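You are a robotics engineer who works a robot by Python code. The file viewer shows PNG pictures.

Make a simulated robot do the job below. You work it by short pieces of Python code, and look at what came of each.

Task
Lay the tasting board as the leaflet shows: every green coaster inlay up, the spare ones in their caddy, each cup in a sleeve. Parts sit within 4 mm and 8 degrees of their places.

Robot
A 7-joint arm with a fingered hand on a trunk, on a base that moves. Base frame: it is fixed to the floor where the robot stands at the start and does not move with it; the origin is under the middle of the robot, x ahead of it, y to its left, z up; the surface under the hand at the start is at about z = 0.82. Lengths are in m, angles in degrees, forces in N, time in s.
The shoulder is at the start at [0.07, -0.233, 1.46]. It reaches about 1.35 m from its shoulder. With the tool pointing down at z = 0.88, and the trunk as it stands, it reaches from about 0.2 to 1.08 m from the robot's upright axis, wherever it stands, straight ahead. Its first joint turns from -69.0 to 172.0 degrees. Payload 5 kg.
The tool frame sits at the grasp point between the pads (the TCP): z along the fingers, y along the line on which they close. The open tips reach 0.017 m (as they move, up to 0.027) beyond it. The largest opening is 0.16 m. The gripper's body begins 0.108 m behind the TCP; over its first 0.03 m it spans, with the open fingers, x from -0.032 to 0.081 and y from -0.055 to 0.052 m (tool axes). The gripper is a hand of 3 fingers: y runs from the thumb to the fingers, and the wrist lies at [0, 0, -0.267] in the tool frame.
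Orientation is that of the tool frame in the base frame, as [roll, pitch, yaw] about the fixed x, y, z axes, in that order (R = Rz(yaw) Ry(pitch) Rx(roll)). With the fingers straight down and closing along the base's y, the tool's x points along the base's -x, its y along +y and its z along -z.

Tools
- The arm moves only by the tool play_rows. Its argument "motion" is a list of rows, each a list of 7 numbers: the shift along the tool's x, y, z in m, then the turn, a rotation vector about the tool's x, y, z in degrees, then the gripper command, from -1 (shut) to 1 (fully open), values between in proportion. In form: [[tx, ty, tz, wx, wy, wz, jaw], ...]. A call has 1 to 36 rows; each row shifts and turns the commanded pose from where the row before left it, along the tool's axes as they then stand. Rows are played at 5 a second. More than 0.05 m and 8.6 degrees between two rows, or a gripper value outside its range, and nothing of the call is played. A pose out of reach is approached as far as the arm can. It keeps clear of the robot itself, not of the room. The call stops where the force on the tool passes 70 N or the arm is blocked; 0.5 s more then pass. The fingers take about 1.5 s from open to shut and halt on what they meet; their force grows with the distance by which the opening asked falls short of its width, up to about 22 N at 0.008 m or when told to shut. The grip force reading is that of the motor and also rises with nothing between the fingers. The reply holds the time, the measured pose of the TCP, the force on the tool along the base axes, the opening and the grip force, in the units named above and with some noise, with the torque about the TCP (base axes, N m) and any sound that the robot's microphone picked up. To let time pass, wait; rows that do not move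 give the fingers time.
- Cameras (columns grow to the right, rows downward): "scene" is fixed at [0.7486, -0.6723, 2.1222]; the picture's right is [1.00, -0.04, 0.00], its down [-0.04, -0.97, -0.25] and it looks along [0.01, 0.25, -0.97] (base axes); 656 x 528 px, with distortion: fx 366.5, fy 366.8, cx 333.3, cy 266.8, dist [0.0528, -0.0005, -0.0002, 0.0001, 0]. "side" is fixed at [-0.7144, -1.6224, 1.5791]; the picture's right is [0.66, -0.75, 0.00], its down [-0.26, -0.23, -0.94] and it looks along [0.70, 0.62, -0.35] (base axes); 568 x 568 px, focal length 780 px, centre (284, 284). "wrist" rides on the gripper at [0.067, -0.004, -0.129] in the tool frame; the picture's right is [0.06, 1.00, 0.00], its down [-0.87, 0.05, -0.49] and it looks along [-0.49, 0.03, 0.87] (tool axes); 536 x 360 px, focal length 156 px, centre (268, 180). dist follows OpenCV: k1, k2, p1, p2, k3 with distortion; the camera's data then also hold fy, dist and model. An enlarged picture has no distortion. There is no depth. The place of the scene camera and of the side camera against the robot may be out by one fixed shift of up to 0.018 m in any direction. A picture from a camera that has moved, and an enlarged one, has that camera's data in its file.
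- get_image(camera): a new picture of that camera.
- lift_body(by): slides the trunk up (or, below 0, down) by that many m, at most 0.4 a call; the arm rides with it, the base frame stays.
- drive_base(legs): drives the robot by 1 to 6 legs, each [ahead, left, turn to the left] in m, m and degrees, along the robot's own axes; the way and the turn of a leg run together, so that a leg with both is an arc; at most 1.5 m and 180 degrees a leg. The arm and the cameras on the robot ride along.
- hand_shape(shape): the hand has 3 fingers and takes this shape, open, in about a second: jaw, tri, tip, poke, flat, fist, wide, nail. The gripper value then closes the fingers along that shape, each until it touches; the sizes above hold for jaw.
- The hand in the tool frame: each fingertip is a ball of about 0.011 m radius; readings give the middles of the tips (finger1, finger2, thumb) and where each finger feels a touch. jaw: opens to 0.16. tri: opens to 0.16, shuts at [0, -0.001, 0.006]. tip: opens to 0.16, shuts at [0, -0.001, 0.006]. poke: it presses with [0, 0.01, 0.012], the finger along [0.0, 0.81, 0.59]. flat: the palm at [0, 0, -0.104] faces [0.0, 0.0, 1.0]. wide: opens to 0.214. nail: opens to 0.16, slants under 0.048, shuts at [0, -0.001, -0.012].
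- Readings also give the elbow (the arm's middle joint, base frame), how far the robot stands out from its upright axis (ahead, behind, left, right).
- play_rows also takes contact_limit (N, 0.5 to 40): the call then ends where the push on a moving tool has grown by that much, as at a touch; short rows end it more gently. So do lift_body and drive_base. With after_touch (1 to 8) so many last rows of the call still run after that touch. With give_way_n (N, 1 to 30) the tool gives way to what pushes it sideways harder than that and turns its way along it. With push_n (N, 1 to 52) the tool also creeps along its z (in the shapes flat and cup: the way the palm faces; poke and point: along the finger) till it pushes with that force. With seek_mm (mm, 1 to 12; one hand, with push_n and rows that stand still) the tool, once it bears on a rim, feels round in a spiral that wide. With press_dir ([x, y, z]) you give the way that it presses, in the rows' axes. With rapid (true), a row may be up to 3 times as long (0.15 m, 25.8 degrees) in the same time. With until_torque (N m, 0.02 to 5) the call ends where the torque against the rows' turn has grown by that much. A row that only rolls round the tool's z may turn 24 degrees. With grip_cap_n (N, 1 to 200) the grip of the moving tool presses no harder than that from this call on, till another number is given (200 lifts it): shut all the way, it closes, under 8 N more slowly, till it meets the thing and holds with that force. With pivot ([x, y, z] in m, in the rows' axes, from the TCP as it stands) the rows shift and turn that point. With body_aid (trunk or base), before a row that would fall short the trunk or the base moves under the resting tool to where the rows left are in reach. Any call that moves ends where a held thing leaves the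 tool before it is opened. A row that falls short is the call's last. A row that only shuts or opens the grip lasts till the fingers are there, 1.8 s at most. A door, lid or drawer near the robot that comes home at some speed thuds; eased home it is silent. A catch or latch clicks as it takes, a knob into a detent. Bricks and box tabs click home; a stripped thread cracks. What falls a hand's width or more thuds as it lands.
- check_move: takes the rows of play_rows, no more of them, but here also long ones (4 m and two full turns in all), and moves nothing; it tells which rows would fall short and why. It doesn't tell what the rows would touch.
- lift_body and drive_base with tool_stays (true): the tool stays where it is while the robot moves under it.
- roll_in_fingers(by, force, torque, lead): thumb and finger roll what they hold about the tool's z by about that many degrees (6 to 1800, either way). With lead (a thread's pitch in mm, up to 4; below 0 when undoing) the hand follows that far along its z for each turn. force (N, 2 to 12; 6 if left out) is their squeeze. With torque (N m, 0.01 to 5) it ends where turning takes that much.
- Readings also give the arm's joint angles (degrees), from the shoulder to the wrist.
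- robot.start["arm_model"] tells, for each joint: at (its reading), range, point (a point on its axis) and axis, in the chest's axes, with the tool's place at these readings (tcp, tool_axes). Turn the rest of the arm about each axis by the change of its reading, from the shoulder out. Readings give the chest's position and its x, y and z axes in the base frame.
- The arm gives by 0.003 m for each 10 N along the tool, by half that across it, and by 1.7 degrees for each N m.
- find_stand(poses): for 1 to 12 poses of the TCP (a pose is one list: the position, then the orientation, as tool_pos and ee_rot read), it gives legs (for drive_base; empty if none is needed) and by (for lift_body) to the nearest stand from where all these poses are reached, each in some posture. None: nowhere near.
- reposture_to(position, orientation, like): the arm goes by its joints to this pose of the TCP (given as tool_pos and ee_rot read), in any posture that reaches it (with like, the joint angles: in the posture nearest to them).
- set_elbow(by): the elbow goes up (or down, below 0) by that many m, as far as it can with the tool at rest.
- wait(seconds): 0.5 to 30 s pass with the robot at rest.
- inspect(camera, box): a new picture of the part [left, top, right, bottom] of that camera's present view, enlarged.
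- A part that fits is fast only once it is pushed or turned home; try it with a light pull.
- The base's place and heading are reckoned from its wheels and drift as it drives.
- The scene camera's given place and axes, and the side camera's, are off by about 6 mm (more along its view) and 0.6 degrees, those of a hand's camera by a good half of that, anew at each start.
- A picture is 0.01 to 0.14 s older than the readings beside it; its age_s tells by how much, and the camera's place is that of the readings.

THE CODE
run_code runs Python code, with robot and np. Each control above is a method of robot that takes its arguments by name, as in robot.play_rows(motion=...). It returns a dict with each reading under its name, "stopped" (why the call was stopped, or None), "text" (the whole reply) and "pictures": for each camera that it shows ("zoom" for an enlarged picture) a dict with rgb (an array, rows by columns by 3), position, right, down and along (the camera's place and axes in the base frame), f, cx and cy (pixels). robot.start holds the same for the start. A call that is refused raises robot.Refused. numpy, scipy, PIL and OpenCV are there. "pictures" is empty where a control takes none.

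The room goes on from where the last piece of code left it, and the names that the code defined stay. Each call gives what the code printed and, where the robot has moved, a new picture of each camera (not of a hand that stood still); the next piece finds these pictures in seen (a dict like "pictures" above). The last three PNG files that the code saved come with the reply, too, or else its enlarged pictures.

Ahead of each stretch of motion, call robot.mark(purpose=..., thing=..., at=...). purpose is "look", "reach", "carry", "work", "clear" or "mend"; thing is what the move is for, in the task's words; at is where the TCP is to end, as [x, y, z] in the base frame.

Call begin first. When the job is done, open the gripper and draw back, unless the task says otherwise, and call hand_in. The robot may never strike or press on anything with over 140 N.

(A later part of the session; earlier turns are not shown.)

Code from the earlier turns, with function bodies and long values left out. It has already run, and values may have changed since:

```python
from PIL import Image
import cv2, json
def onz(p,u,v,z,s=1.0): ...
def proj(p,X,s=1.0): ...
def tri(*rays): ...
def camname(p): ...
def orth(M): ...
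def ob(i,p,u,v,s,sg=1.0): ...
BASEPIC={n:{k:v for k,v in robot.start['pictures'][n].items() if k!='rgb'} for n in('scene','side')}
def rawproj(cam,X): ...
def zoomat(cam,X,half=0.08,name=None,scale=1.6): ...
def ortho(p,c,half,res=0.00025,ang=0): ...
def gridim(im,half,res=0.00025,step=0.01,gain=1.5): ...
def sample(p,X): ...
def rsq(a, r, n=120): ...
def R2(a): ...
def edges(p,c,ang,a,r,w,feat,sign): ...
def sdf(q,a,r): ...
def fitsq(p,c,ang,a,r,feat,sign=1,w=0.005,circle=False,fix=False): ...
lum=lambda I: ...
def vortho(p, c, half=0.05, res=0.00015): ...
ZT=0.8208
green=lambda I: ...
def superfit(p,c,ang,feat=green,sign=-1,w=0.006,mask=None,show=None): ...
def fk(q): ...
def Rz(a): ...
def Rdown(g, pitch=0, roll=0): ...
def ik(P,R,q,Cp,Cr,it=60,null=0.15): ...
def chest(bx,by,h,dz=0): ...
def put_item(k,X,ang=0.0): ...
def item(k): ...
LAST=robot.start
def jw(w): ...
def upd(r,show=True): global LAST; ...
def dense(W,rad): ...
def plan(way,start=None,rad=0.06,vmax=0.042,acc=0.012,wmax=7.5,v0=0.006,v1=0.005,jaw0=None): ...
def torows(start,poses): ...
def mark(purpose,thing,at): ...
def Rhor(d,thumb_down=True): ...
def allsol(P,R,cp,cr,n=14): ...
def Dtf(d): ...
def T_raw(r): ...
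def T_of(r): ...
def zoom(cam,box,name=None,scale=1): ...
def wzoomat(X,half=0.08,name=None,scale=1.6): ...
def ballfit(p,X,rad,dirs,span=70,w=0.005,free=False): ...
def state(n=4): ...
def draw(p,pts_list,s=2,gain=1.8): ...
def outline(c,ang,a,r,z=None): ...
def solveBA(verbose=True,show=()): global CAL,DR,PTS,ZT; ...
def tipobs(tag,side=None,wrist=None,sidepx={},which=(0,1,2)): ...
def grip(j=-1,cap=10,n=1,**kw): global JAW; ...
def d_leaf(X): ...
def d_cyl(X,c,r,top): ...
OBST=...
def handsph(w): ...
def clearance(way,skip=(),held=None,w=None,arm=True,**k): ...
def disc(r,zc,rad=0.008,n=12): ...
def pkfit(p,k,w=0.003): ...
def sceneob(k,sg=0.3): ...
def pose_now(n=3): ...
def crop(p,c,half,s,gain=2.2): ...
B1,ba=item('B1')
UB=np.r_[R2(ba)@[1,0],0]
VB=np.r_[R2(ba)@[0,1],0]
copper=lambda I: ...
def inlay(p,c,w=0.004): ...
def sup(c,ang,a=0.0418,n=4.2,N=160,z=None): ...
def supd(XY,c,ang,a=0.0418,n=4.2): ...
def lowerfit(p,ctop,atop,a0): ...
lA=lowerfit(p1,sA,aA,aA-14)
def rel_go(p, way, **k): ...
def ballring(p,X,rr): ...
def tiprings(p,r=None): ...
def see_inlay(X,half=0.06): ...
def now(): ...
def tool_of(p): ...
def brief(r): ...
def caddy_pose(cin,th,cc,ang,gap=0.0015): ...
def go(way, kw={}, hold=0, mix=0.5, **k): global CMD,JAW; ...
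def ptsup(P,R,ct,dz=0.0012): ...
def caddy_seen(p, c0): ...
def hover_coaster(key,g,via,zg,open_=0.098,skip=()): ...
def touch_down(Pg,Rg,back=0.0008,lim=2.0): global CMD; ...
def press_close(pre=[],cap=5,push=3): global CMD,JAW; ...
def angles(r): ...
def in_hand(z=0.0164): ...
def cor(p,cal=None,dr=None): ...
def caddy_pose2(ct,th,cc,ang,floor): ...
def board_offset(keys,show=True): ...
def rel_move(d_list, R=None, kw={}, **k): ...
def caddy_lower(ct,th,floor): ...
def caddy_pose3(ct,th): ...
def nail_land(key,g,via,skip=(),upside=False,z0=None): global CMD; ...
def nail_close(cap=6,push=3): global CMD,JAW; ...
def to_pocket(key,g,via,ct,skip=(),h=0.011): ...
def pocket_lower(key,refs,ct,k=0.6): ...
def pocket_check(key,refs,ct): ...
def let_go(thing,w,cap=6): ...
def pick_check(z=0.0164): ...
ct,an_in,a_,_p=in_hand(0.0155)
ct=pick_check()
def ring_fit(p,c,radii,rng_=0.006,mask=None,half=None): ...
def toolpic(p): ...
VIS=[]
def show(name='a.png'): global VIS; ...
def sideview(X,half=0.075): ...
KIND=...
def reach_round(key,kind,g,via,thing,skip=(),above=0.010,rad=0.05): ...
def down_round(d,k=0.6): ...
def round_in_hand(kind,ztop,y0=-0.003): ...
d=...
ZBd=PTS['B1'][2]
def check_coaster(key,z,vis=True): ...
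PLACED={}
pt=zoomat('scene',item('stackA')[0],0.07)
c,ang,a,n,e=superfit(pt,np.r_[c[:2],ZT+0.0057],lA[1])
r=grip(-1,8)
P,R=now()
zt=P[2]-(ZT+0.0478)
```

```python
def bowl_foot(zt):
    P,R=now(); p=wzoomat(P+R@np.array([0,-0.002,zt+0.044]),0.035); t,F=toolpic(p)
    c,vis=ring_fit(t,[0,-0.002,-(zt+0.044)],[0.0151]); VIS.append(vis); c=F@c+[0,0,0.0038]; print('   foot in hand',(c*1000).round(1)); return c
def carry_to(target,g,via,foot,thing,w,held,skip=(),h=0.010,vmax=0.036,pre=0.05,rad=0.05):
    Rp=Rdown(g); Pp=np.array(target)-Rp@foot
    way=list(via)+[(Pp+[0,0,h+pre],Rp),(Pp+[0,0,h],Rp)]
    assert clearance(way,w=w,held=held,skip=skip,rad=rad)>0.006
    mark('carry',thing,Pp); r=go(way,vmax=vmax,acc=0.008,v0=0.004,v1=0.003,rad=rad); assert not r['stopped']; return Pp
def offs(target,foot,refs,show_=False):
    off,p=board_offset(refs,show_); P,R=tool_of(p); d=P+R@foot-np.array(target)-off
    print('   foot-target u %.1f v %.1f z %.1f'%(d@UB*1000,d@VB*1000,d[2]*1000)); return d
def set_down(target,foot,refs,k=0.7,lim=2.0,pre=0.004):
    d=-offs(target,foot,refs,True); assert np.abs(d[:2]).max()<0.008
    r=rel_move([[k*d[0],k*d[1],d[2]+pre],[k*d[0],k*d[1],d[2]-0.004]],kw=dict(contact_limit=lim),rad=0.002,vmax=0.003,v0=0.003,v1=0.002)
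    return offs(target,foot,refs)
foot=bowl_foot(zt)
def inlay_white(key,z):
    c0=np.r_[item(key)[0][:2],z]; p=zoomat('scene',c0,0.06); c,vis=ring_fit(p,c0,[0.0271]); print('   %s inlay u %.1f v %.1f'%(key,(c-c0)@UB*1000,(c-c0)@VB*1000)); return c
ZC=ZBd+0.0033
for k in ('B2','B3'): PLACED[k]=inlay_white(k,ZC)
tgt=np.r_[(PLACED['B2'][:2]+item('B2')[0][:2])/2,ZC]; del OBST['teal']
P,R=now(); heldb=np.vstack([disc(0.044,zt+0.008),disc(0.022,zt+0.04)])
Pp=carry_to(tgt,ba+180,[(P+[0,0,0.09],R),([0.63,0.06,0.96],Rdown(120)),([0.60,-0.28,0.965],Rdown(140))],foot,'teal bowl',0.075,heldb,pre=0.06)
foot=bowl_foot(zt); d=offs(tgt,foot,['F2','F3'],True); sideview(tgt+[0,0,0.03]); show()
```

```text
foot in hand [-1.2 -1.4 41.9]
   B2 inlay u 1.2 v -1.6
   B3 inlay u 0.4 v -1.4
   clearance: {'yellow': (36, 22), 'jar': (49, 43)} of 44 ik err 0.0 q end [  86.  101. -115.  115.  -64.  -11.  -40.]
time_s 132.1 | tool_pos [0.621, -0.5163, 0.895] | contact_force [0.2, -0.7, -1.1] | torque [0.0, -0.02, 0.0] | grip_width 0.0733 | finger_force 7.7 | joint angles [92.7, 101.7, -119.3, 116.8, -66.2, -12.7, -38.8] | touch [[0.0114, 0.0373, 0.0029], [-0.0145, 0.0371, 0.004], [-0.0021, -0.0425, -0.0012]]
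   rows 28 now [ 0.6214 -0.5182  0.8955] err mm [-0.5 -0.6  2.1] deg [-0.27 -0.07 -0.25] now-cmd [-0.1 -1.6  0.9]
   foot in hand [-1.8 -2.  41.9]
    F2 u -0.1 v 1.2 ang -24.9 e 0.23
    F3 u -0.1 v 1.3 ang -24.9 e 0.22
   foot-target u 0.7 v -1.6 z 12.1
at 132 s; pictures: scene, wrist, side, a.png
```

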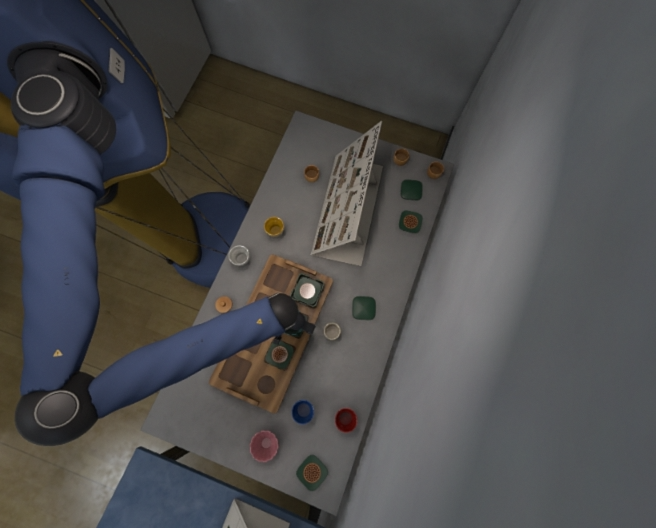

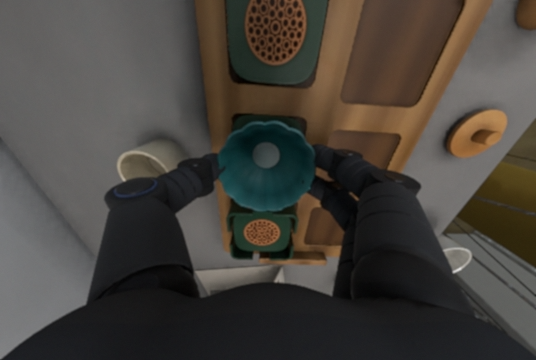

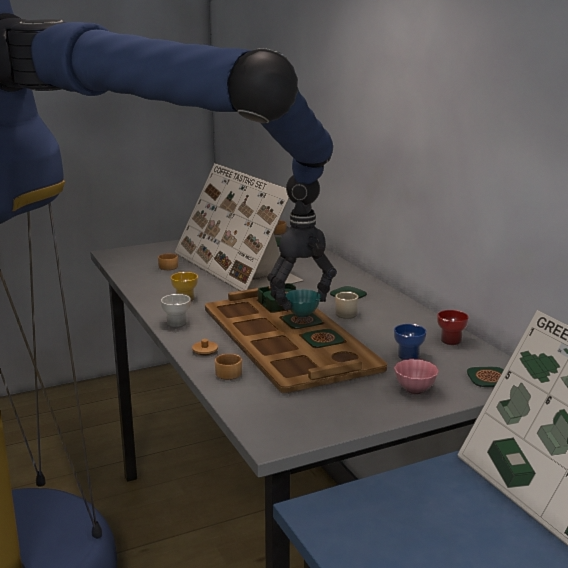

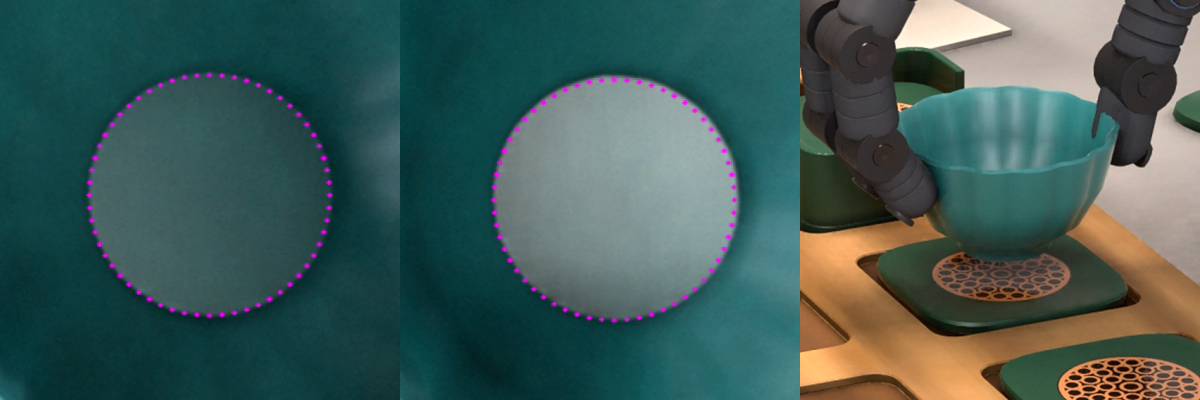

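```python
d=set_down(tgt,foot,['F2','F3']); assert np.abs(d[:2]).max()<0.0028 and LAST['stopped']
let_go('teal bowl',0.100,8); sideview(tgt+[0,0,0.03])
OBST['tealP']=(tgt+[0,0,0.0478],0.044)
P,R=now()
d=reach_round('pink','bowl',150,[(P+[0,0,0.075],R),([0.56,-0.72,0.96],Rdown(152),jw(0.104))],'pink bowl',skip=('tealP',))
PLACED['teal']=ring_fit(zoomat('scene',tgt,0.07),tgt+[0,0,0.0038],[0.0153])
VIS.append(PLACED['teal'][1]); c=PLACED['teal'][0]-item('B2')[0]; print('teal foot - pocket',c@UB*1000,c@VB*1000)
show()
```

```text
F2 u -0.1 v 1.3 ang -25.0 e 0.21
    F3 u -0.1 v 1.3 ang -24.9 e 0.23
   foot-target u 0.7 v -1.6 z 12.1
time_s 133.9 | tool_pos [0.6212, -0.5142, 0.8821] | contact_force [-0.3, -0.1, -0.4] | torque [0.0, 0.02, 0.01] | grip_width 0.0729 | finger_force 8.5 | joint angles [91.7, 100.8, -120.3, 115.9, -64.1, -12.9, -39.0] | touch [[0.0119, 0.037, 0.0039], [-0.0143, 0.0369, 0.0039], [-0.0023, -0.0427, -0.0007]]
   >> stopped in row 6: the force on the tool changed by as much as was asked; the commanded pose now lies on the row's line, as far along as the tool got {}
   rows 6 now [ 0.6225 -0.5167  0.882 ] err mm [ 1.  -1.3  3.5] deg [-0.09  0.22 -0.14] now-cmd [ 1.  -1.3 -0. ]
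   foot-target u 1.4 v -0.9 z -1.4
time_s 135.4 | tool_pos [0.6212, -0.5141, 0.8822] | contact_force [-0.1, 0.8, 0.3] | torque [0.01, 0.01, 0.04] | grip_width 0.0988 | finger_force 0.1 | joint angles [91.7, 100.8, -120.3, 115.9, -64.1, -12.9, -39.0] | mean force [0.19, -0.22, -0.02]
   clearance: {'jar': (42, 0)} of 25 ik err 0.0 q end [  79.  109. -113.   77.  -58.   10.  -76.]
   clearance: {} of 3 ik err 0 q end [  92.  101. -120.  116.  -64.  -13.  -39.]
time_s 138.5 | tool_pos [0.5284, -0.8927, 0.8947] | contact_force [-0.1, -0.5, 0.5] | torque [0.02, 0.01, -0.01] | grip_width 0.1019 | finger_force 0.0 | joint angles [88.3, 110.7, -115.4, 76.8, -63.7, 6.4, -79.5]
   rows 14 now [ 0.5281 -0.8961  0.8946] err mm [ 1.1 -2.9 -1.2] deg [0.29 0.05 0.36] now-cmd [ 1.1 -3.3 -0.6]
   correction [ -2.1   5.3 -33.8]
teal foot - pocket 2.343914766952458 -2.6582068326715897
at 138 s; pictures: scene, wrist, side, a.png
```

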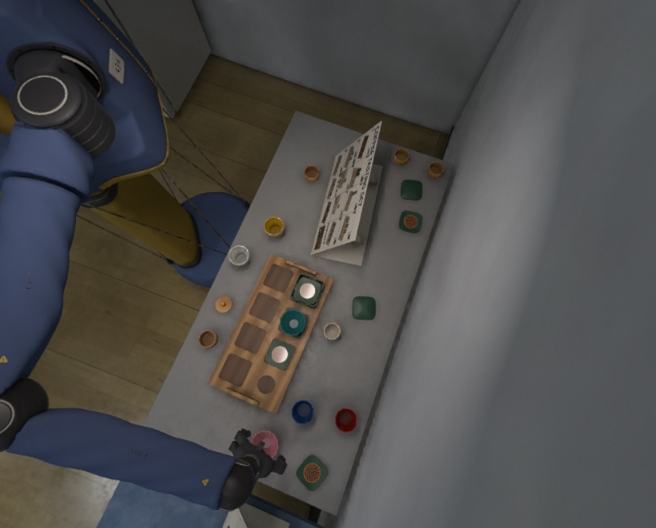

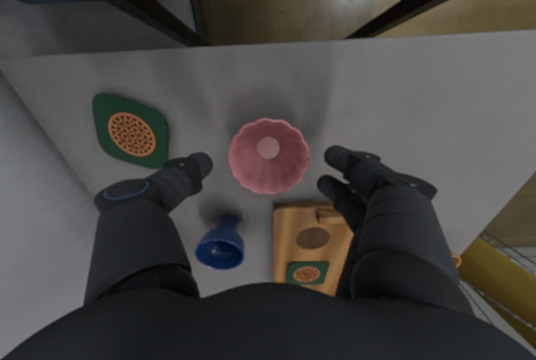

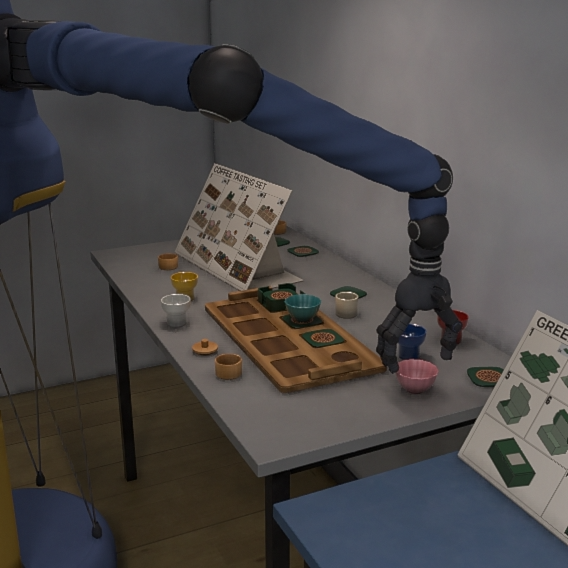

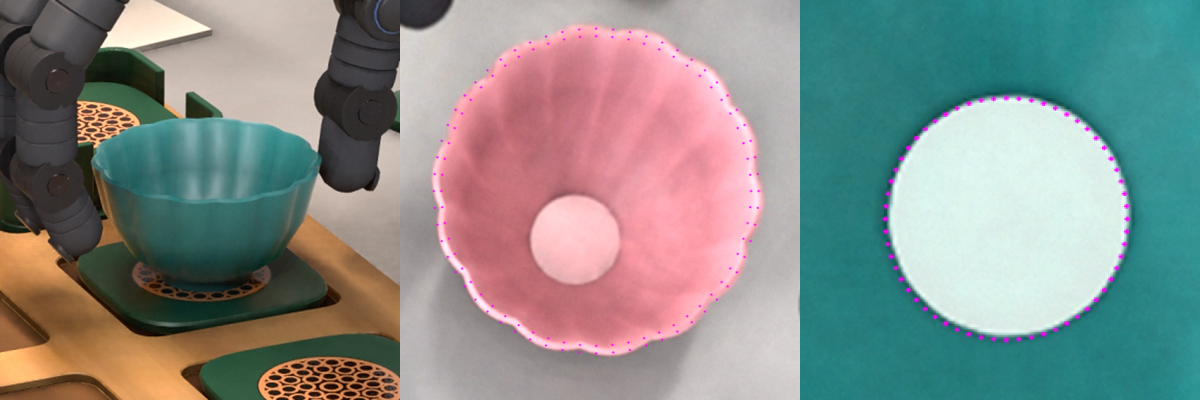

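```python
p=zoomat('scene',tgt,0.075); c0=item('B2')[0]
c,_,a,_,e=fitsq(p,np.r_[PLACED['teal'][0][:2],ZC+0.0038],0,0.0151,0,lum,-1,0.002,circle=True); print('disc',(c-c0)@UB*1000,(c-c0)@VB*1000,a*2000,e)
c,_,a,_,e=fitsq(p,np.r_[c[:2],ZC+0.0478],0,0.0432,0,lambda I:I[...,2]-I[...,0],-1,0.003,circle=True); print('rim',(c-c0)@UB*1000,(c-c0)@VB*1000,a*2000,e)
for k in ('F1','F2','F3'):
    c,a,_,_,e=pkfit(zoomat('scene',item(k)[0],0.07),k); print(k,(c-item(k)[0])*1000,a)
VIS.append(gridim(ortho(p,np.r_[c0[:2],ZC],0.06,0.0003,ba)[0],0.06,0.0003,0.0436,1.6))
pa_=zoom('scene',[205,480,275,528]); pb_=zoom('side',[500,290,568,360]); VIS+= [pa_['rgb'],pb_['rgb']]
sp={'position':BASEPIC['scene']['position']}
def rawray(cam,u,v):
    p=cor(BASEPIC[cam]); a=(u-p['cx'])/p['f']; b=(v-p['cy'])/p['f']
    if cam=='scene':
        r2=a*a+b*b; k=1+0.0528*r2; k=1+0.0528*r2/k**2; a/=k; b/=k
    d=p['along']+a*p['right']+b*p['down']; return p['position'],d/np.linalg.norm(d)
print(tri(rawray('scene',235,501),rawray('side',537,311)))
show()
```

```text
disc 2.5515060754010026 -2.1087687895038387 30.28339900459273 0.0050806576170105144
rim 2.545915895604033 -2.109181583627153 87.6420701638895 0.39931008513788624
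F1 [0.1226 0.0094 0.    ] -25.019709233446903
F2 [ 0.0776 -0.0212  0.    ] -25.014241107943974
F3 [0.1085 0.0175 0.    ] -25.05720348514457
(array([ 0.5154, -1.0553,  1.0381]), [0.07308443318539448, 0.07308443318539407])
at 138 s; pictures: a.png
```

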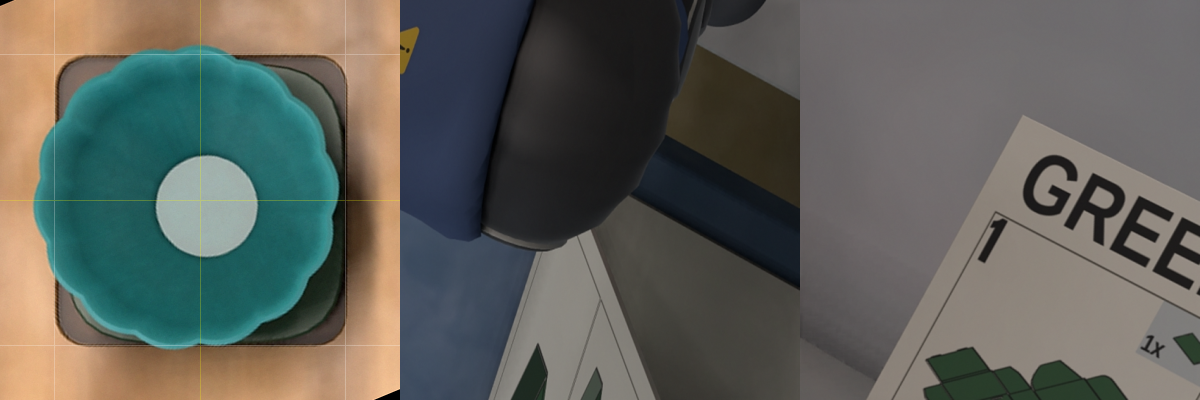

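```python
BL2,e=tri(rawray('scene',235,501),rawray('side',458,455)); print(BL2,e)
o,dd=rawray('side',537.5,310.5); TL2=o+dd*(BL2[2]+0.259-o[2])/dd[2]; print(TL2)
r=down_round(d,0.7); r=grip(-1,8); angles(r)
P,R=now(); zt=P[2]-(ZT+0.0478); foot=bowl_foot(zt)
tgt=np.r_[0.3*PLACED['B3'][:2]+0.7*item('B3')[0][:2],ZC]; del OBST['pink']
heldb=np.vstack([disc(0.044,zt+0.008),disc(0.022,zt+0.04)])
Pp=carry_to(tgt,ba+180,[(P+[0,0,0.075],R)],foot,'pink bowl',0.075,heldb,pre=0.045)
foot=bowl_foot(zt); d=offs(tgt,foot,['B4','F4'],True); sideview(tgt+[0,0,0.03]); show()
```

```text
[ 0.4252 -1.0586  0.7863] [0.003473908515159062, 0.0034739085151591262]
[ 0.5606 -1.1156  1.0453]
time_s 139.6 | tool_pos [0.5256, -0.887, 0.8622] | contact_force [-0.2, 0.2, -0.3] | torque [0.0, -0.01, 0.0] | grip_width 0.1019 | finger_force 0.1 | joint angles [88.6, 109.4, -120.4, 76.5, -59.0, 7.4, -78.0]
   rows 4 now [ 0.5261 -0.8892  0.8625] err mm [ 0.6 -0.1  1.2] deg [0.14 0.08 0.25] now-cmd [ 0.6 -0.1  1.2]
time_s 141.5 | tool_pos [0.5255, -0.8869, 0.8623] | contact_force [0.2, 0.6, -0.1] | torque [-0.02, -0.01, 0.03] | grip_width 0.0756 | finger_force 8.6 | joint angles [88.6, 109.4, -120.4, 76.5, -59.0, 7.3, -78.0] | mean force [0.04, -0.03, -0.02] | touch [[0.0144, 0.0344, 0.0042], [-0.0114, 0.035, 0.0035], [0.0007, -0.0459, -0.0037]]
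   tips [[0.0153, 0.0438, 0.007], [-0.0158, 0.0431, 0.0075], [0.0001, -0.0546, 0.0054]] angles [-17.0, -26.0, -46.0]
   foot in hand [-0.8 -4.4 42.8]
   clearance: {'blue': (45, 8), 'tealP': (26, 18)} of 19 ik err 0.0 q end [  78.  108. -110.  111.  -60.   -7.  -51.]
time_s 144.8 | tool_pos [0.5692, -0.618, 0.8919] | contact_force [-0.5, 0.3, -1.0] | torque [-0.01, -0.02, 0.01] | grip_width 0.0725 | finger_force 8.2 | joint angles [88.6, 110.4, -115.7, 111.2, -64.3, -9.6, -52.7] | touch [[0.0141, 0.0348, 0.004], [-0.0126, 0.0339, 0.0042], [0.0005, -0.0445, -0.002]]
   rows 14 now [ 0.5706 -0.6197  0.891 ] err mm [ 0.1 -0.7 -3.2] deg [-0.19 -0.25 -0.2 ] now-cmd [-0.2 -0.6 -2.3]
   foot in hand [-0.8 -5.2 42.8]
    B4 u -0.7 v 3.3 ang -25.0 e 0.11
    F4 u 0.2 v 2.8 ang -24.7 e 0.17
   foot-target u 1.6 v -3.7 z 6.8
at 145 s; pictures: scene, wrist, side, a.png
```

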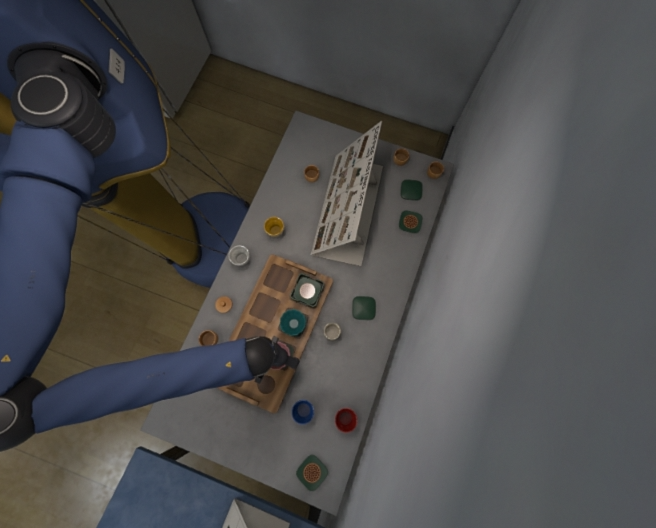

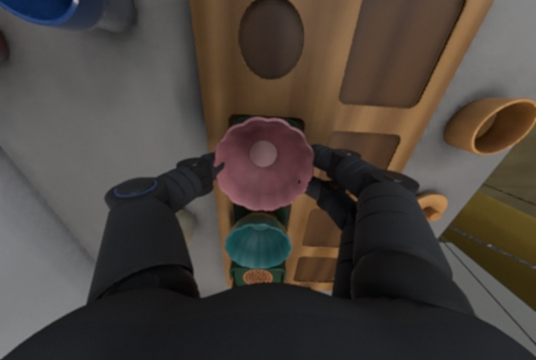

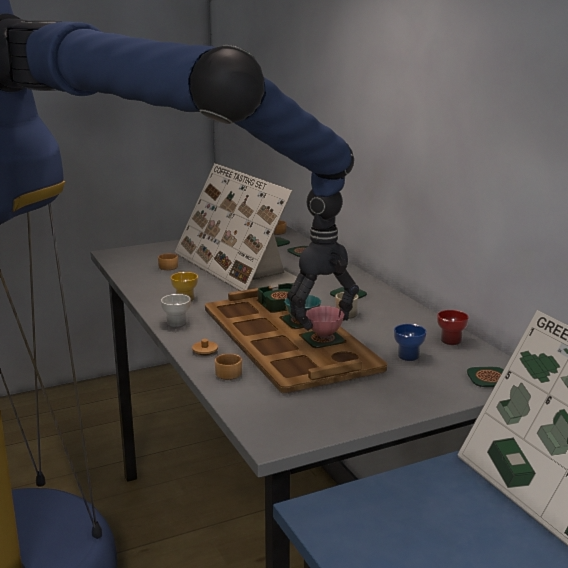

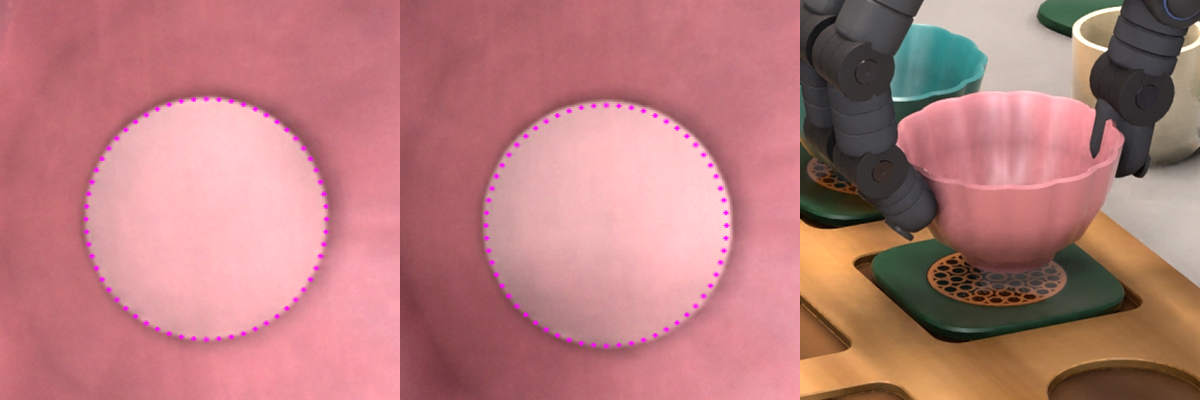

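```python
def bowl_foot(zt,r0=0.01515):
    P,R=now(); p=wzoomat(P+R@np.array([0,-0.003,zt+0.044]),0.035); t,F=toolpic(p)
    c,vis=ring_fit(t,[0,-0.003,-(zt+0.044)],[0.0151]); c,_,a,_,e=fitsq(t,c,0,0.0151,0,lum,-1,0.0015,circle=True)
    c=t['position']+(c-t['position'])*r0/a; c=F@c+[0,0,0.0038]; print('   foot in hand',(c*1000).round(1),'r',round(a*1000,2)); return c
def set_down(target,foot,refs,k=0.85,lim=2.0,pre=0.0045,tol=0.0009,show_=False):
    d=-offs(target,foot,refs,show_); assert np.abs(d[:2]).max()<0.009
    if np.linalg.norm(d[:2])>0.002:
        r=rel_move([[k*d[0],k*d[1],min(0,d[2]+pre)]],vmax=0.003,v0=0.003,v1=0.002); d=-offs(target,foot,refs)
    if np.linalg.norm(d[:2])<tol: d[:2]=0
    r=rel_move([[k*d[0],k*d[1],min(-0.0005,d[2]+pre*0.7)],[k*d[0],k*d[1],d[2]-0.005]],kw=dict(contact_limit=lim),rad=0.001,vmax=0.0025,v0=0.0025,v1=0.002)
    return offs(target,foot,refs)
foot=bowl_foot(zt)
d=set_down(tgt,foot,['B4','F4']); foot=bowl_foot(zt); d=offs(tgt,foot,['B4','F4']); sideview(tgt+[0,0,0.03]); show()
```

```text
foot in hand [ 0.3 -5.  39.4] r 15.46
   foot-target u 1.4 v -4.8 z 10.2
time_s 145.9 | tool_pos [0.5705, -0.6142, 0.8852] | contact_force [0.2, 0.4, -0.8] | torque [-0.02, -0.01, 0.0] | grip_width 0.0725 | finger_force 7.9 | joint angles [88.4, 109.8, -116.4, 111.2, -63.4, -9.8, -52.3] | touch [[0.0136, 0.0356, 0.0044], [-0.0125, 0.0338, 0.0041], [0.001, -0.0441, -0.0026]]
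   rows 3 now [ 0.5715 -0.6165  0.8877] err mm [-0.  -1.7  0.1] deg [-0.09 -0.17 -0.17] now-cmd [-0.  -1.7  0.1]
   foot-target u 1.9 v -0.3 z 6.9
time_s 147.3 | tool_pos [0.5694, -0.6154, 0.8809] | contact_force [-0.2, -0.7, -1.5] | torque [0.01, -0.01, -0.01] | grip_width 0.0725 | finger_force 8.1 | joint angles [88.1, 109.6, -116.9, 111.1, -62.5, -9.9, -52.3] | touch [[0.0143, 0.0343, 0.0039], [-0.0124, 0.0325, 0.0038], [0.001, -0.0442, -0.0016]]
   >> stopped in row 5: the force on the tool changed by as much as was asked; the commanded pose now lies on the row's line, as far along as the tool got {}
   rows 5 now [ 0.5714 -0.6161  0.883 ] err mm [ 1.2 -2.2  7.2] deg [-0.08 -0.21 -0.19] now-cmd [ 1.1 -2.1 -0.6]
   foot-target u 0.7 v -0.3 z 2.1
   foot in hand [ 0.3 -5.  39.5] r 15.45
   foot-target u 0.7 v -0.4 z 2.1
at 147 s; pictures: scene, wrist, side, a.png
```

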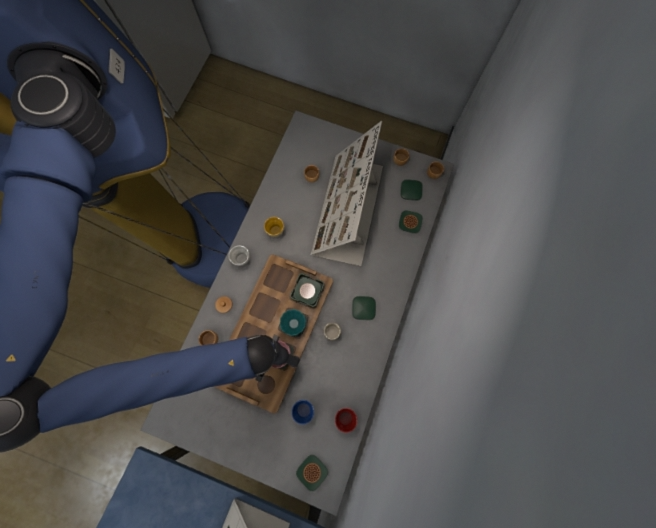

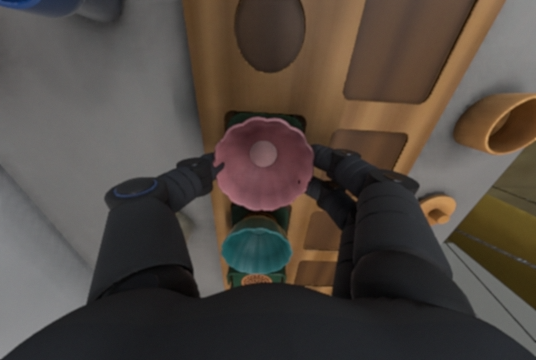

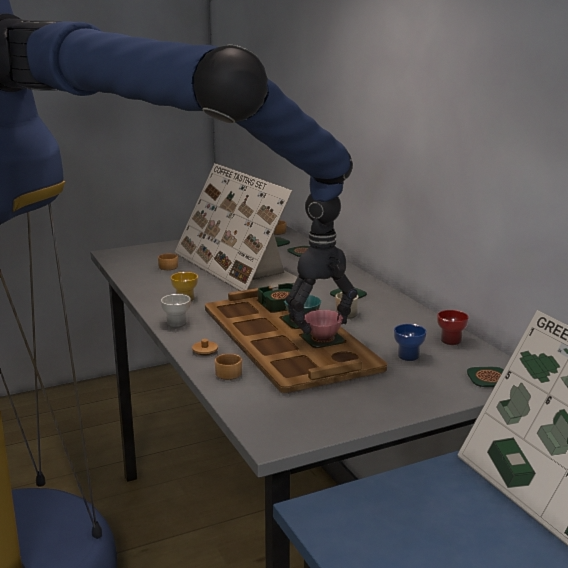

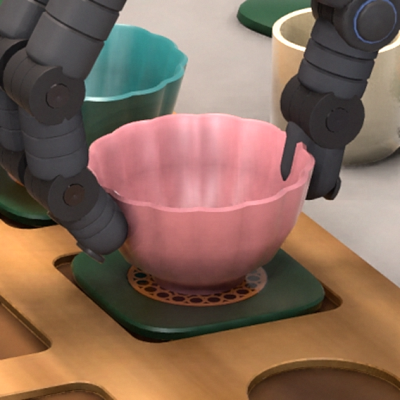

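```python
let_go('pink bowl',0.100,8)
OBST['pinkP']=(tgt+[0,0,0.0478],0.044)
P,R=now()
d=reach_round('jar','jar',155,[(P+[0,0,0.065],R)],'jar',skip=('pinkP',))
c0=item('B3')[0]; p=zoomat('scene',c0,0.07); c,vis=ring_fit(p,np.r_[c0[:2],ZC+0.0038],[0.0151]); VIS.append(vis); print('pink foot - pocket',(c-c0)@UB*1000,(c-c0)@VB*1000)
r=down_round(d,0.7); r=grip(-1,8); angles(r)
P,R=now(); zt=P[2]-(ZT+0.0509); top=round_in_hand('jar',zt); foot=top+[0,0,0.0509]
tgt=np.r_[item('B4')[0][:2],ZBd-0.0037]; del OBST['jar']
Pp=carry_to(tgt,ba+180,[(P+[0,0,0.065],R),([0.67,-0.71,0.925],R)],foot,'jar',0.05,np.vstack([disc(0.028,zt+0.008),disc(0.028,zt+0.043)]),h=0.013,pre=0.04,rad=0.04)
top=round_in_hand('jar',zt); foot=top+[0,0,0.0509]; d=offs(tgt,foot,['F4'],True); show()
```

```text
time_s 148.7 | tool_pos [0.5694, -0.6153, 0.8811] | contact_force [-0.8, 0.1, -0.7] | torque [0.01, 0.01, -0.03] | grip_width 0.0988 | finger_force 0.0 | joint angles [88.1, 109.6, -116.9, 111.1, -62.5, -9.9, -52.3] | mean force [0.04, -0.1, -0.07]
   clearance: {'tealP': (26, 14)} of 15 ik err 0.0 q end [  81.   90. -106.   99.  -66.   -4.  -43.]
   clearance: {'tealP': (12, 2)} of 3 ik err 0 q end [  88.  110. -117.  111.  -62.  -10.  -52.]
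time_s 150.9 | tool_pos [0.7527, -0.5505, 0.8925] | contact_force [-0.5, 0.1, -1.1] | torque [0.02, 0.0, -0.01] | grip_width 0.0742 | finger_force 0.0 | joint angles [82.6, 90.6, -107.4, 100.5, -65.7, -4.6, -42.8]
   rows 9 now [ 0.7535 -0.5531  0.8933] err mm [ 0.5 -1.9 -5.6] deg [0.01 0.15 0.27] now-cmd [ 1.1 -3.2 -5.4]
   correction [  0.3   3.7 -31.4]
pink foot - pocket 7.974325496657393 -2.900022909109504
time_s 152.1 | tool_pos [0.7539, -0.5464, 0.8621] | contact_force [0.4, 0.2, 0.3] | torque [0.01, -0.02, 0.01] | grip_width 0.0747 | finger_force 0.1 | joint angles [79.6, 88.6, -109.1, 98.7, -61.0, -4.8, -42.8]
   rows 4 now [ 0.7545 -0.5496  0.8636] err mm [ 1.9 -2.4 -3.7] deg [-0.02  0.04  0.11] now-cmd [ 1.9 -2.4 -3.7]
time_s 153.7 | tool_pos [0.7541, -0.5464, 0.8621] | contact_force [-0.3, 0.0, 0.6] | torque [0.01, 0.0, -0.01] | grip_width 0.0476 | finger_force 8.0 | joint angles [79.6, 88.6, -109.1, 98.7, -61.0, -4.8, -42.8] | mean force [0.25, 0.03, 0.01] | touch [[0.0116, 0.0273, 0.0069], [-0.012, 0.026, 0.0057], [0.0018, -0.0263, 0.0057]]
   tips [[0.0142, 0.0362, 0.007], [-0.0151, 0.0332, 0.0058], [0.0008, -0.0359, 0.0052]] angles [-1.0, -1.0, 3.0]
   in hand [-0.2  1.8 -7.2]
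   clearance: {'blue': (28, 13), 'tealP': (23, 0), 'pinkP': (23, 16)} of 21 ik err 0.0 q end [  73.  112. -108.  102.  -55.   -1.  -62.]
time_s 157.6 | tool_pos [0.532, -0.7152, 0.8902] | contact_force [0.3, 0.7, -0.4] | torque [0.03, 0.02, 0.02] | grip_width 0.0482 | finger_force 7.8 | joint angles [81.4, 113.3, -112.8, 102.5, -59.2, -3.4, -64.1] | touch [[0.0124, 0.0277, 0.0061], [-0.012, 0.0258, 0.0061], [0.0013, -0.0261, 0.0051]]
   rows 15 now [ 0.5321 -0.7183  0.8905] err mm [ 0.6 -1.2 -0.6] deg [ 0.07 -0.    0.19] now-cmd [ 1.8 -2.6 -2.5]
   in hand [ 0.   1.4 -7.2]
    F4 u -0.9 v 2.2 ang -25.0 e 0.10
   foot-target u 2.4 v -3.2 z 12.4
at 158 s; pictures: scene, wrist, side, a.png
```

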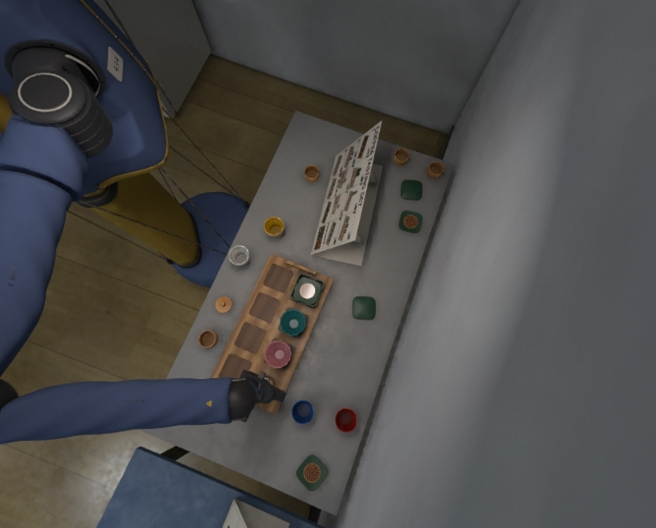

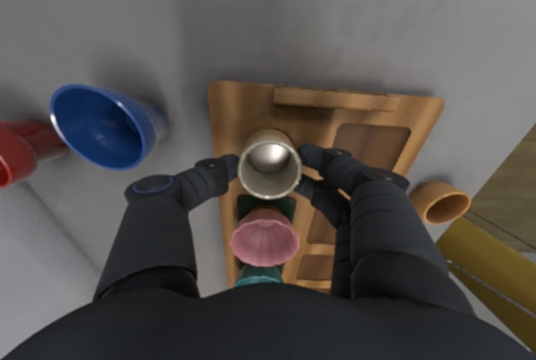

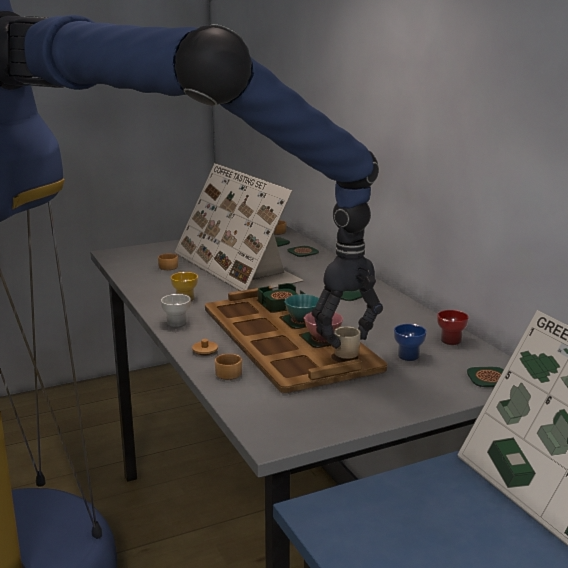

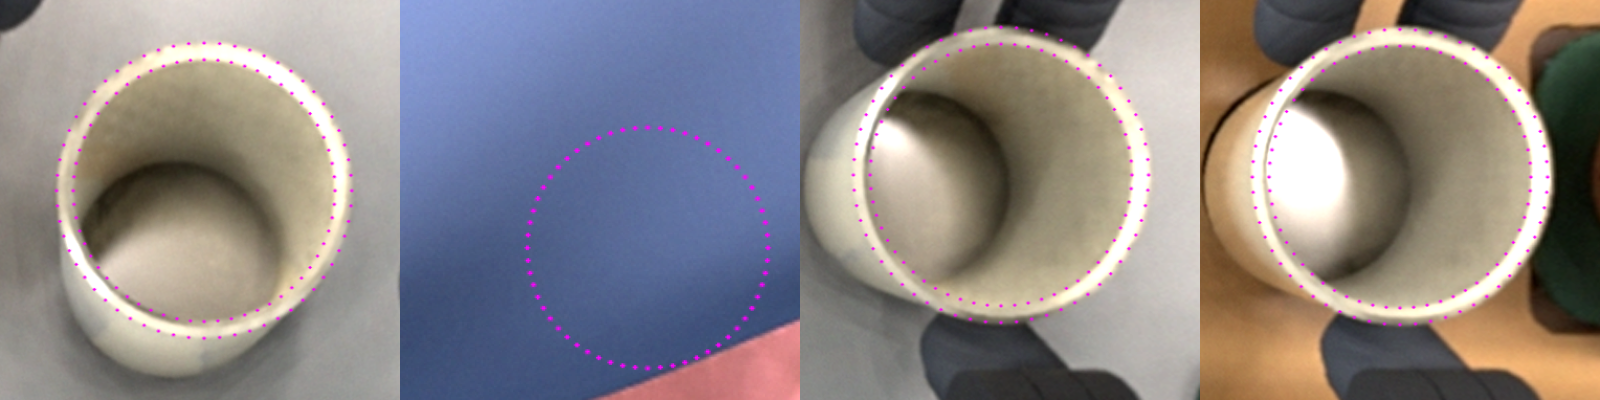

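```python
def disc_check(key,z,r=0.0151):
    c0=item(key)[0]; p=zoomat('scene',c0,0.07); c,vis=ring_fit(p,np.r_[c0[:2],z],[r]); VIS.append(vis)
    c,_,a,_,e=fitsq(p,c,0,r,0,lum,0,0.0012,circle=True); print('   %s: u %.1f v %.1f d %.1f'%(key,(c-c0)@UB*1000,(c-c0)@VB*1000,a*2000)); return c
disc_check('B3',ZC+0.0038)
def circ(c,r,R=np.eye(3)):
    t=np.linspace(0,2*np.pi,72); return np.array(c)+np.c_[r*np.cos(t),r*np.sin(t),0*t]@R.T
off,p=board_offset(['F4'],False); P,R=tool_of(p); ps=zoomat('side',tgt+[0,0,0.035],0.055)
VIS.append(draw(ps,[(circ(P-off+R@top,0.0282,R),(255,0,255)),(circ(P-off+R@foot,0.0280,R),(255,0,255)),(circ(np.r_[tgt[:2],ZBd],0.0296),(0,255,255))],1,1.8))
Image.fromarray(cv2.resize(VIS.pop(),(800,800))).save('b.png')
show()
```

```text
B3: u 0.5 v -1.3 d 30.2
at 158 s; pictures: b.png, a.png
```

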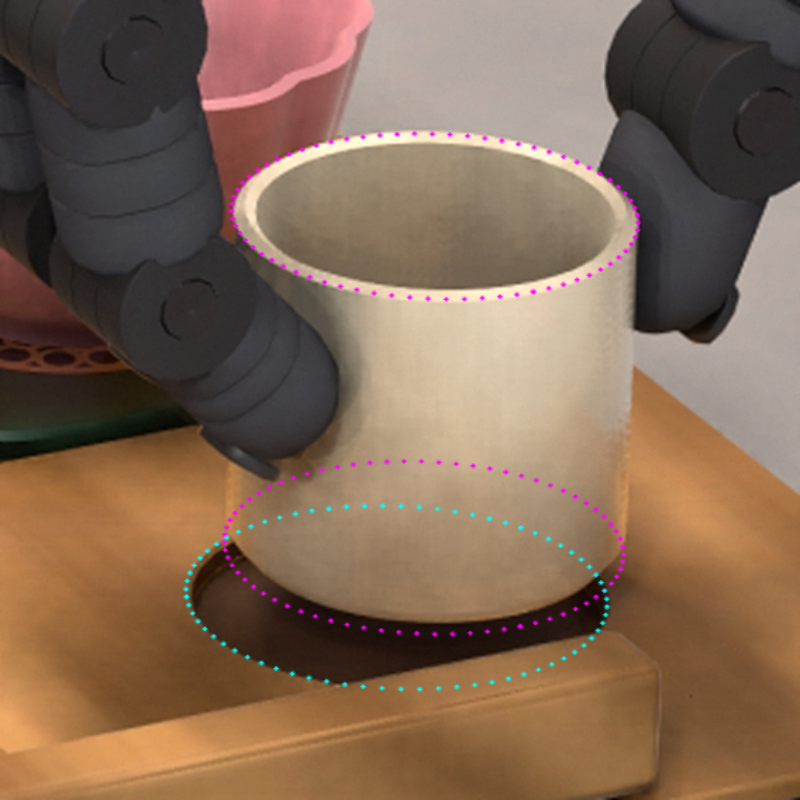

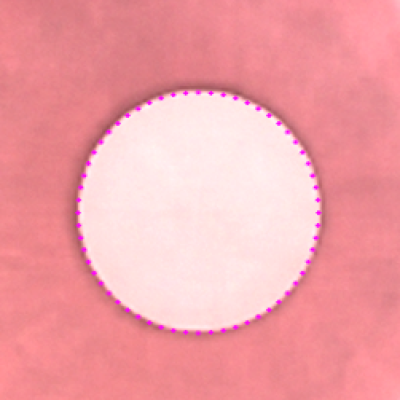

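```python
d=set_down(tgt,foot,['F4'],pre=0.0075,tol=0.0006); sideview(tgt+[0,0,0.025],0.055); show()
```

```text
foot-target u 2.3 v -3.2 z 12.4
time_s 158.7 | tool_pos [0.5303, -0.7126, 0.8849] | contact_force [0.0, -0.2, -1.4] | torque [-0.02, 0.02, 0.01] | grip_width 0.0482 | finger_force 8.3 | joint angles [81.3, 113.1, -113.4, 102.8, -58.6, -3.6, -63.8] | touch [[0.0123, 0.0281, 0.0058], [-0.0118, 0.0258, 0.0063], [0.0014, -0.0263, 0.005]]
   rows 2 now [ 0.5316 -0.7149  0.8855] err mm [ 2.  -2.5 -2.6] deg [0.   0.04 0.36] now-cmd [ 2.  -2.5 -2.6]
   foot-target u -0.8 v -0.1 z 7.4
time_s 160.3 | tool_pos [0.531, -0.7111, 0.8763] | contact_force [0.3, -0.7, -0.5] | torque [0.0, 0.0, 0.01] | grip_width 0.0485 | finger_force 8.0 | joint angles [80.9, 112.5, -114.4, 102.3, -57.2, -3.6, -63.7] | touch [[0.012, 0.0288, 0.0059], [-0.0126, 0.0264, 0.0065], [0.0008, -0.0259, 0.0059]]
   >> stopped in row 5: the force on the tool changed by as much as was asked; the commanded pose now lies on the row's line, as far along as the tool got {}
   rows 5 now [ 0.5306 -0.715   0.8769] err mm [ 0.4 -2.3  1.2] deg [-0.06  0.11  0.23] now-cmd [ 0.4 -2.3 -0. ]
   foot-target u 0.0 v -0.6 z -1.2
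at 160 s; pictures: scene, wrist, side, a.png
```

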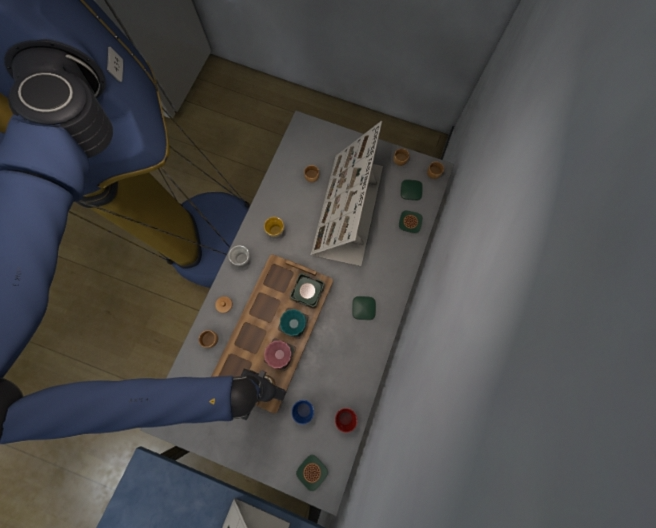

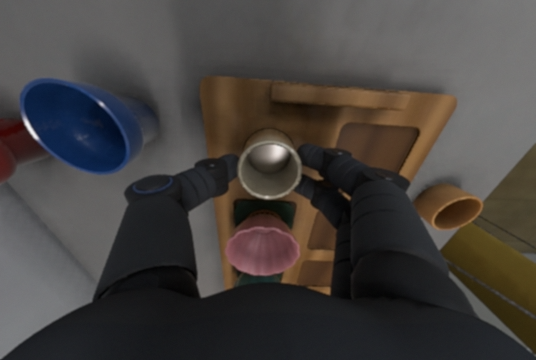

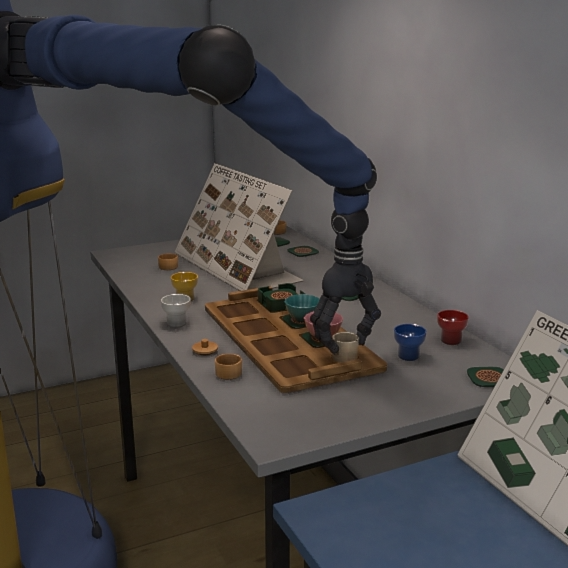

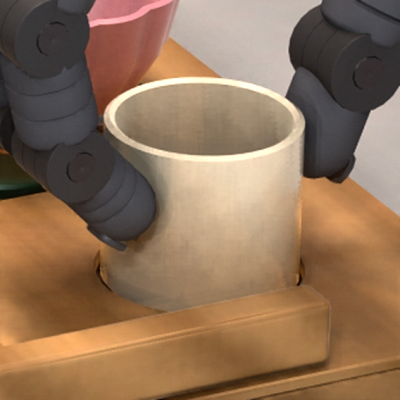

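```python
let_go('jar',0.068,8)
OBST['jarP']=(tgt+[0,0,0.0509],0.0283)
KIND['lid']=dict(h=0.0111,radii=[0.0287],grip=-0.002,open=0.072,yoff=-0.001)
KIND['jar']['yoff']=KIND['sleeve']['yoff']=-0.001; KIND['cup']['yoff']=0.0
P,R=now()
d=reach_round('lidknob','lid',130,[(P+[0,0,0.06],R),([0.43,-0.56,0.93],Rdown(140),jw(0.072))],'lid',skip=('jarP','lid'),above=0.012)
k=0.7; r=rel_move([[k*d[0],k*d[1],-0.010],[k*d[0],k*d[1],d[2]-0.005]],kw=dict(contact_limit=2.0),rad=0.004,vmax=0.005,v0=0.004,v1=0.002); angles(r)
P,R=now(); zt=P[2]-(ZT+0.0111); top=round_in_hand('lid',zt,0.0); sideview(item('lidknob')[0],0.06); show()
```

```text
time_s 161.5 | tool_pos [0.5315, -0.7111, 0.8768] | contact_force [0.0, 1.0, 0.1] | torque [0.04, 0.01, 0.03] | grip_width 0.0673 | finger_force 0.0 | joint angles [80.9, 112.5, -114.4, 102.3, -57.2, -3.6, -63.7] | mean force [0.08, -0.21, -0.15]
   clearance: {'blue': (45, 0), 'pinkP': (35, 7)} of 21 ik err 0.0 q end [  73.  113. -126.  136.  -45.  -29.  -18.]
   clearance: {} of 2 ik err 0 q end [  81.  112. -114.  102.  -57.   -4.  -64.]
time_s 164.7 | tool_pos [0.3762, -0.4385, 0.8587] | contact_force [-0.3, 0.3, 0.3] | torque [-0.04, 0.04, 0.02] | grip_width 0.071 | finger_force 0.2 | joint angles [83.1, 117.4, -131.5, 136.6, -50.7, -30.1, -19.6]
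   rows 12 now [ 0.378  -0.4407  0.86  ] err mm [ 1.8 -1.1 -1. ] deg [ 0.03 -0.2   0.02] now-cmd [ 1.7 -2.6 -0.8]
   correction [  0.2   2.7 -21. ]
time_s 166.6 | tool_pos [0.3747, -0.4361, 0.8376] | contact_force [0.1, -1.8, 3.1] | torque [0.09, 0.11, 0.05] | grip_width 0.0711 | finger_force 0.0 | joint angles [78.3, 112.8, -133.2, 134.7, -43.0, -30.8, -20.3] | touch [[0.0171, 0.0458, 0.0191], [-0.0141, 0.047, 0.0194], None]
   >> stopped in row 6: the force on the tool changed by as much as was asked; the commanded pose now lies on the row's line, as far along as the tool got {}
   rows 6 now [ 0.3762 -0.4366  0.8394] err mm [-0.2 -0.4  4.5] deg [0.27 0.08 0.23] now-cmd [-0.2 -0.4  0. ]
   tips [[0.0146, 0.0461, 0.0058], [-0.0145, 0.046, 0.006], [-0.0006, -0.0478, 0.0039]] angles [89.0, 86.0, None]
   in hand [-0.8  0.2  8.4]
at 167 s; pictures: scene, wrist, side, a.png
```

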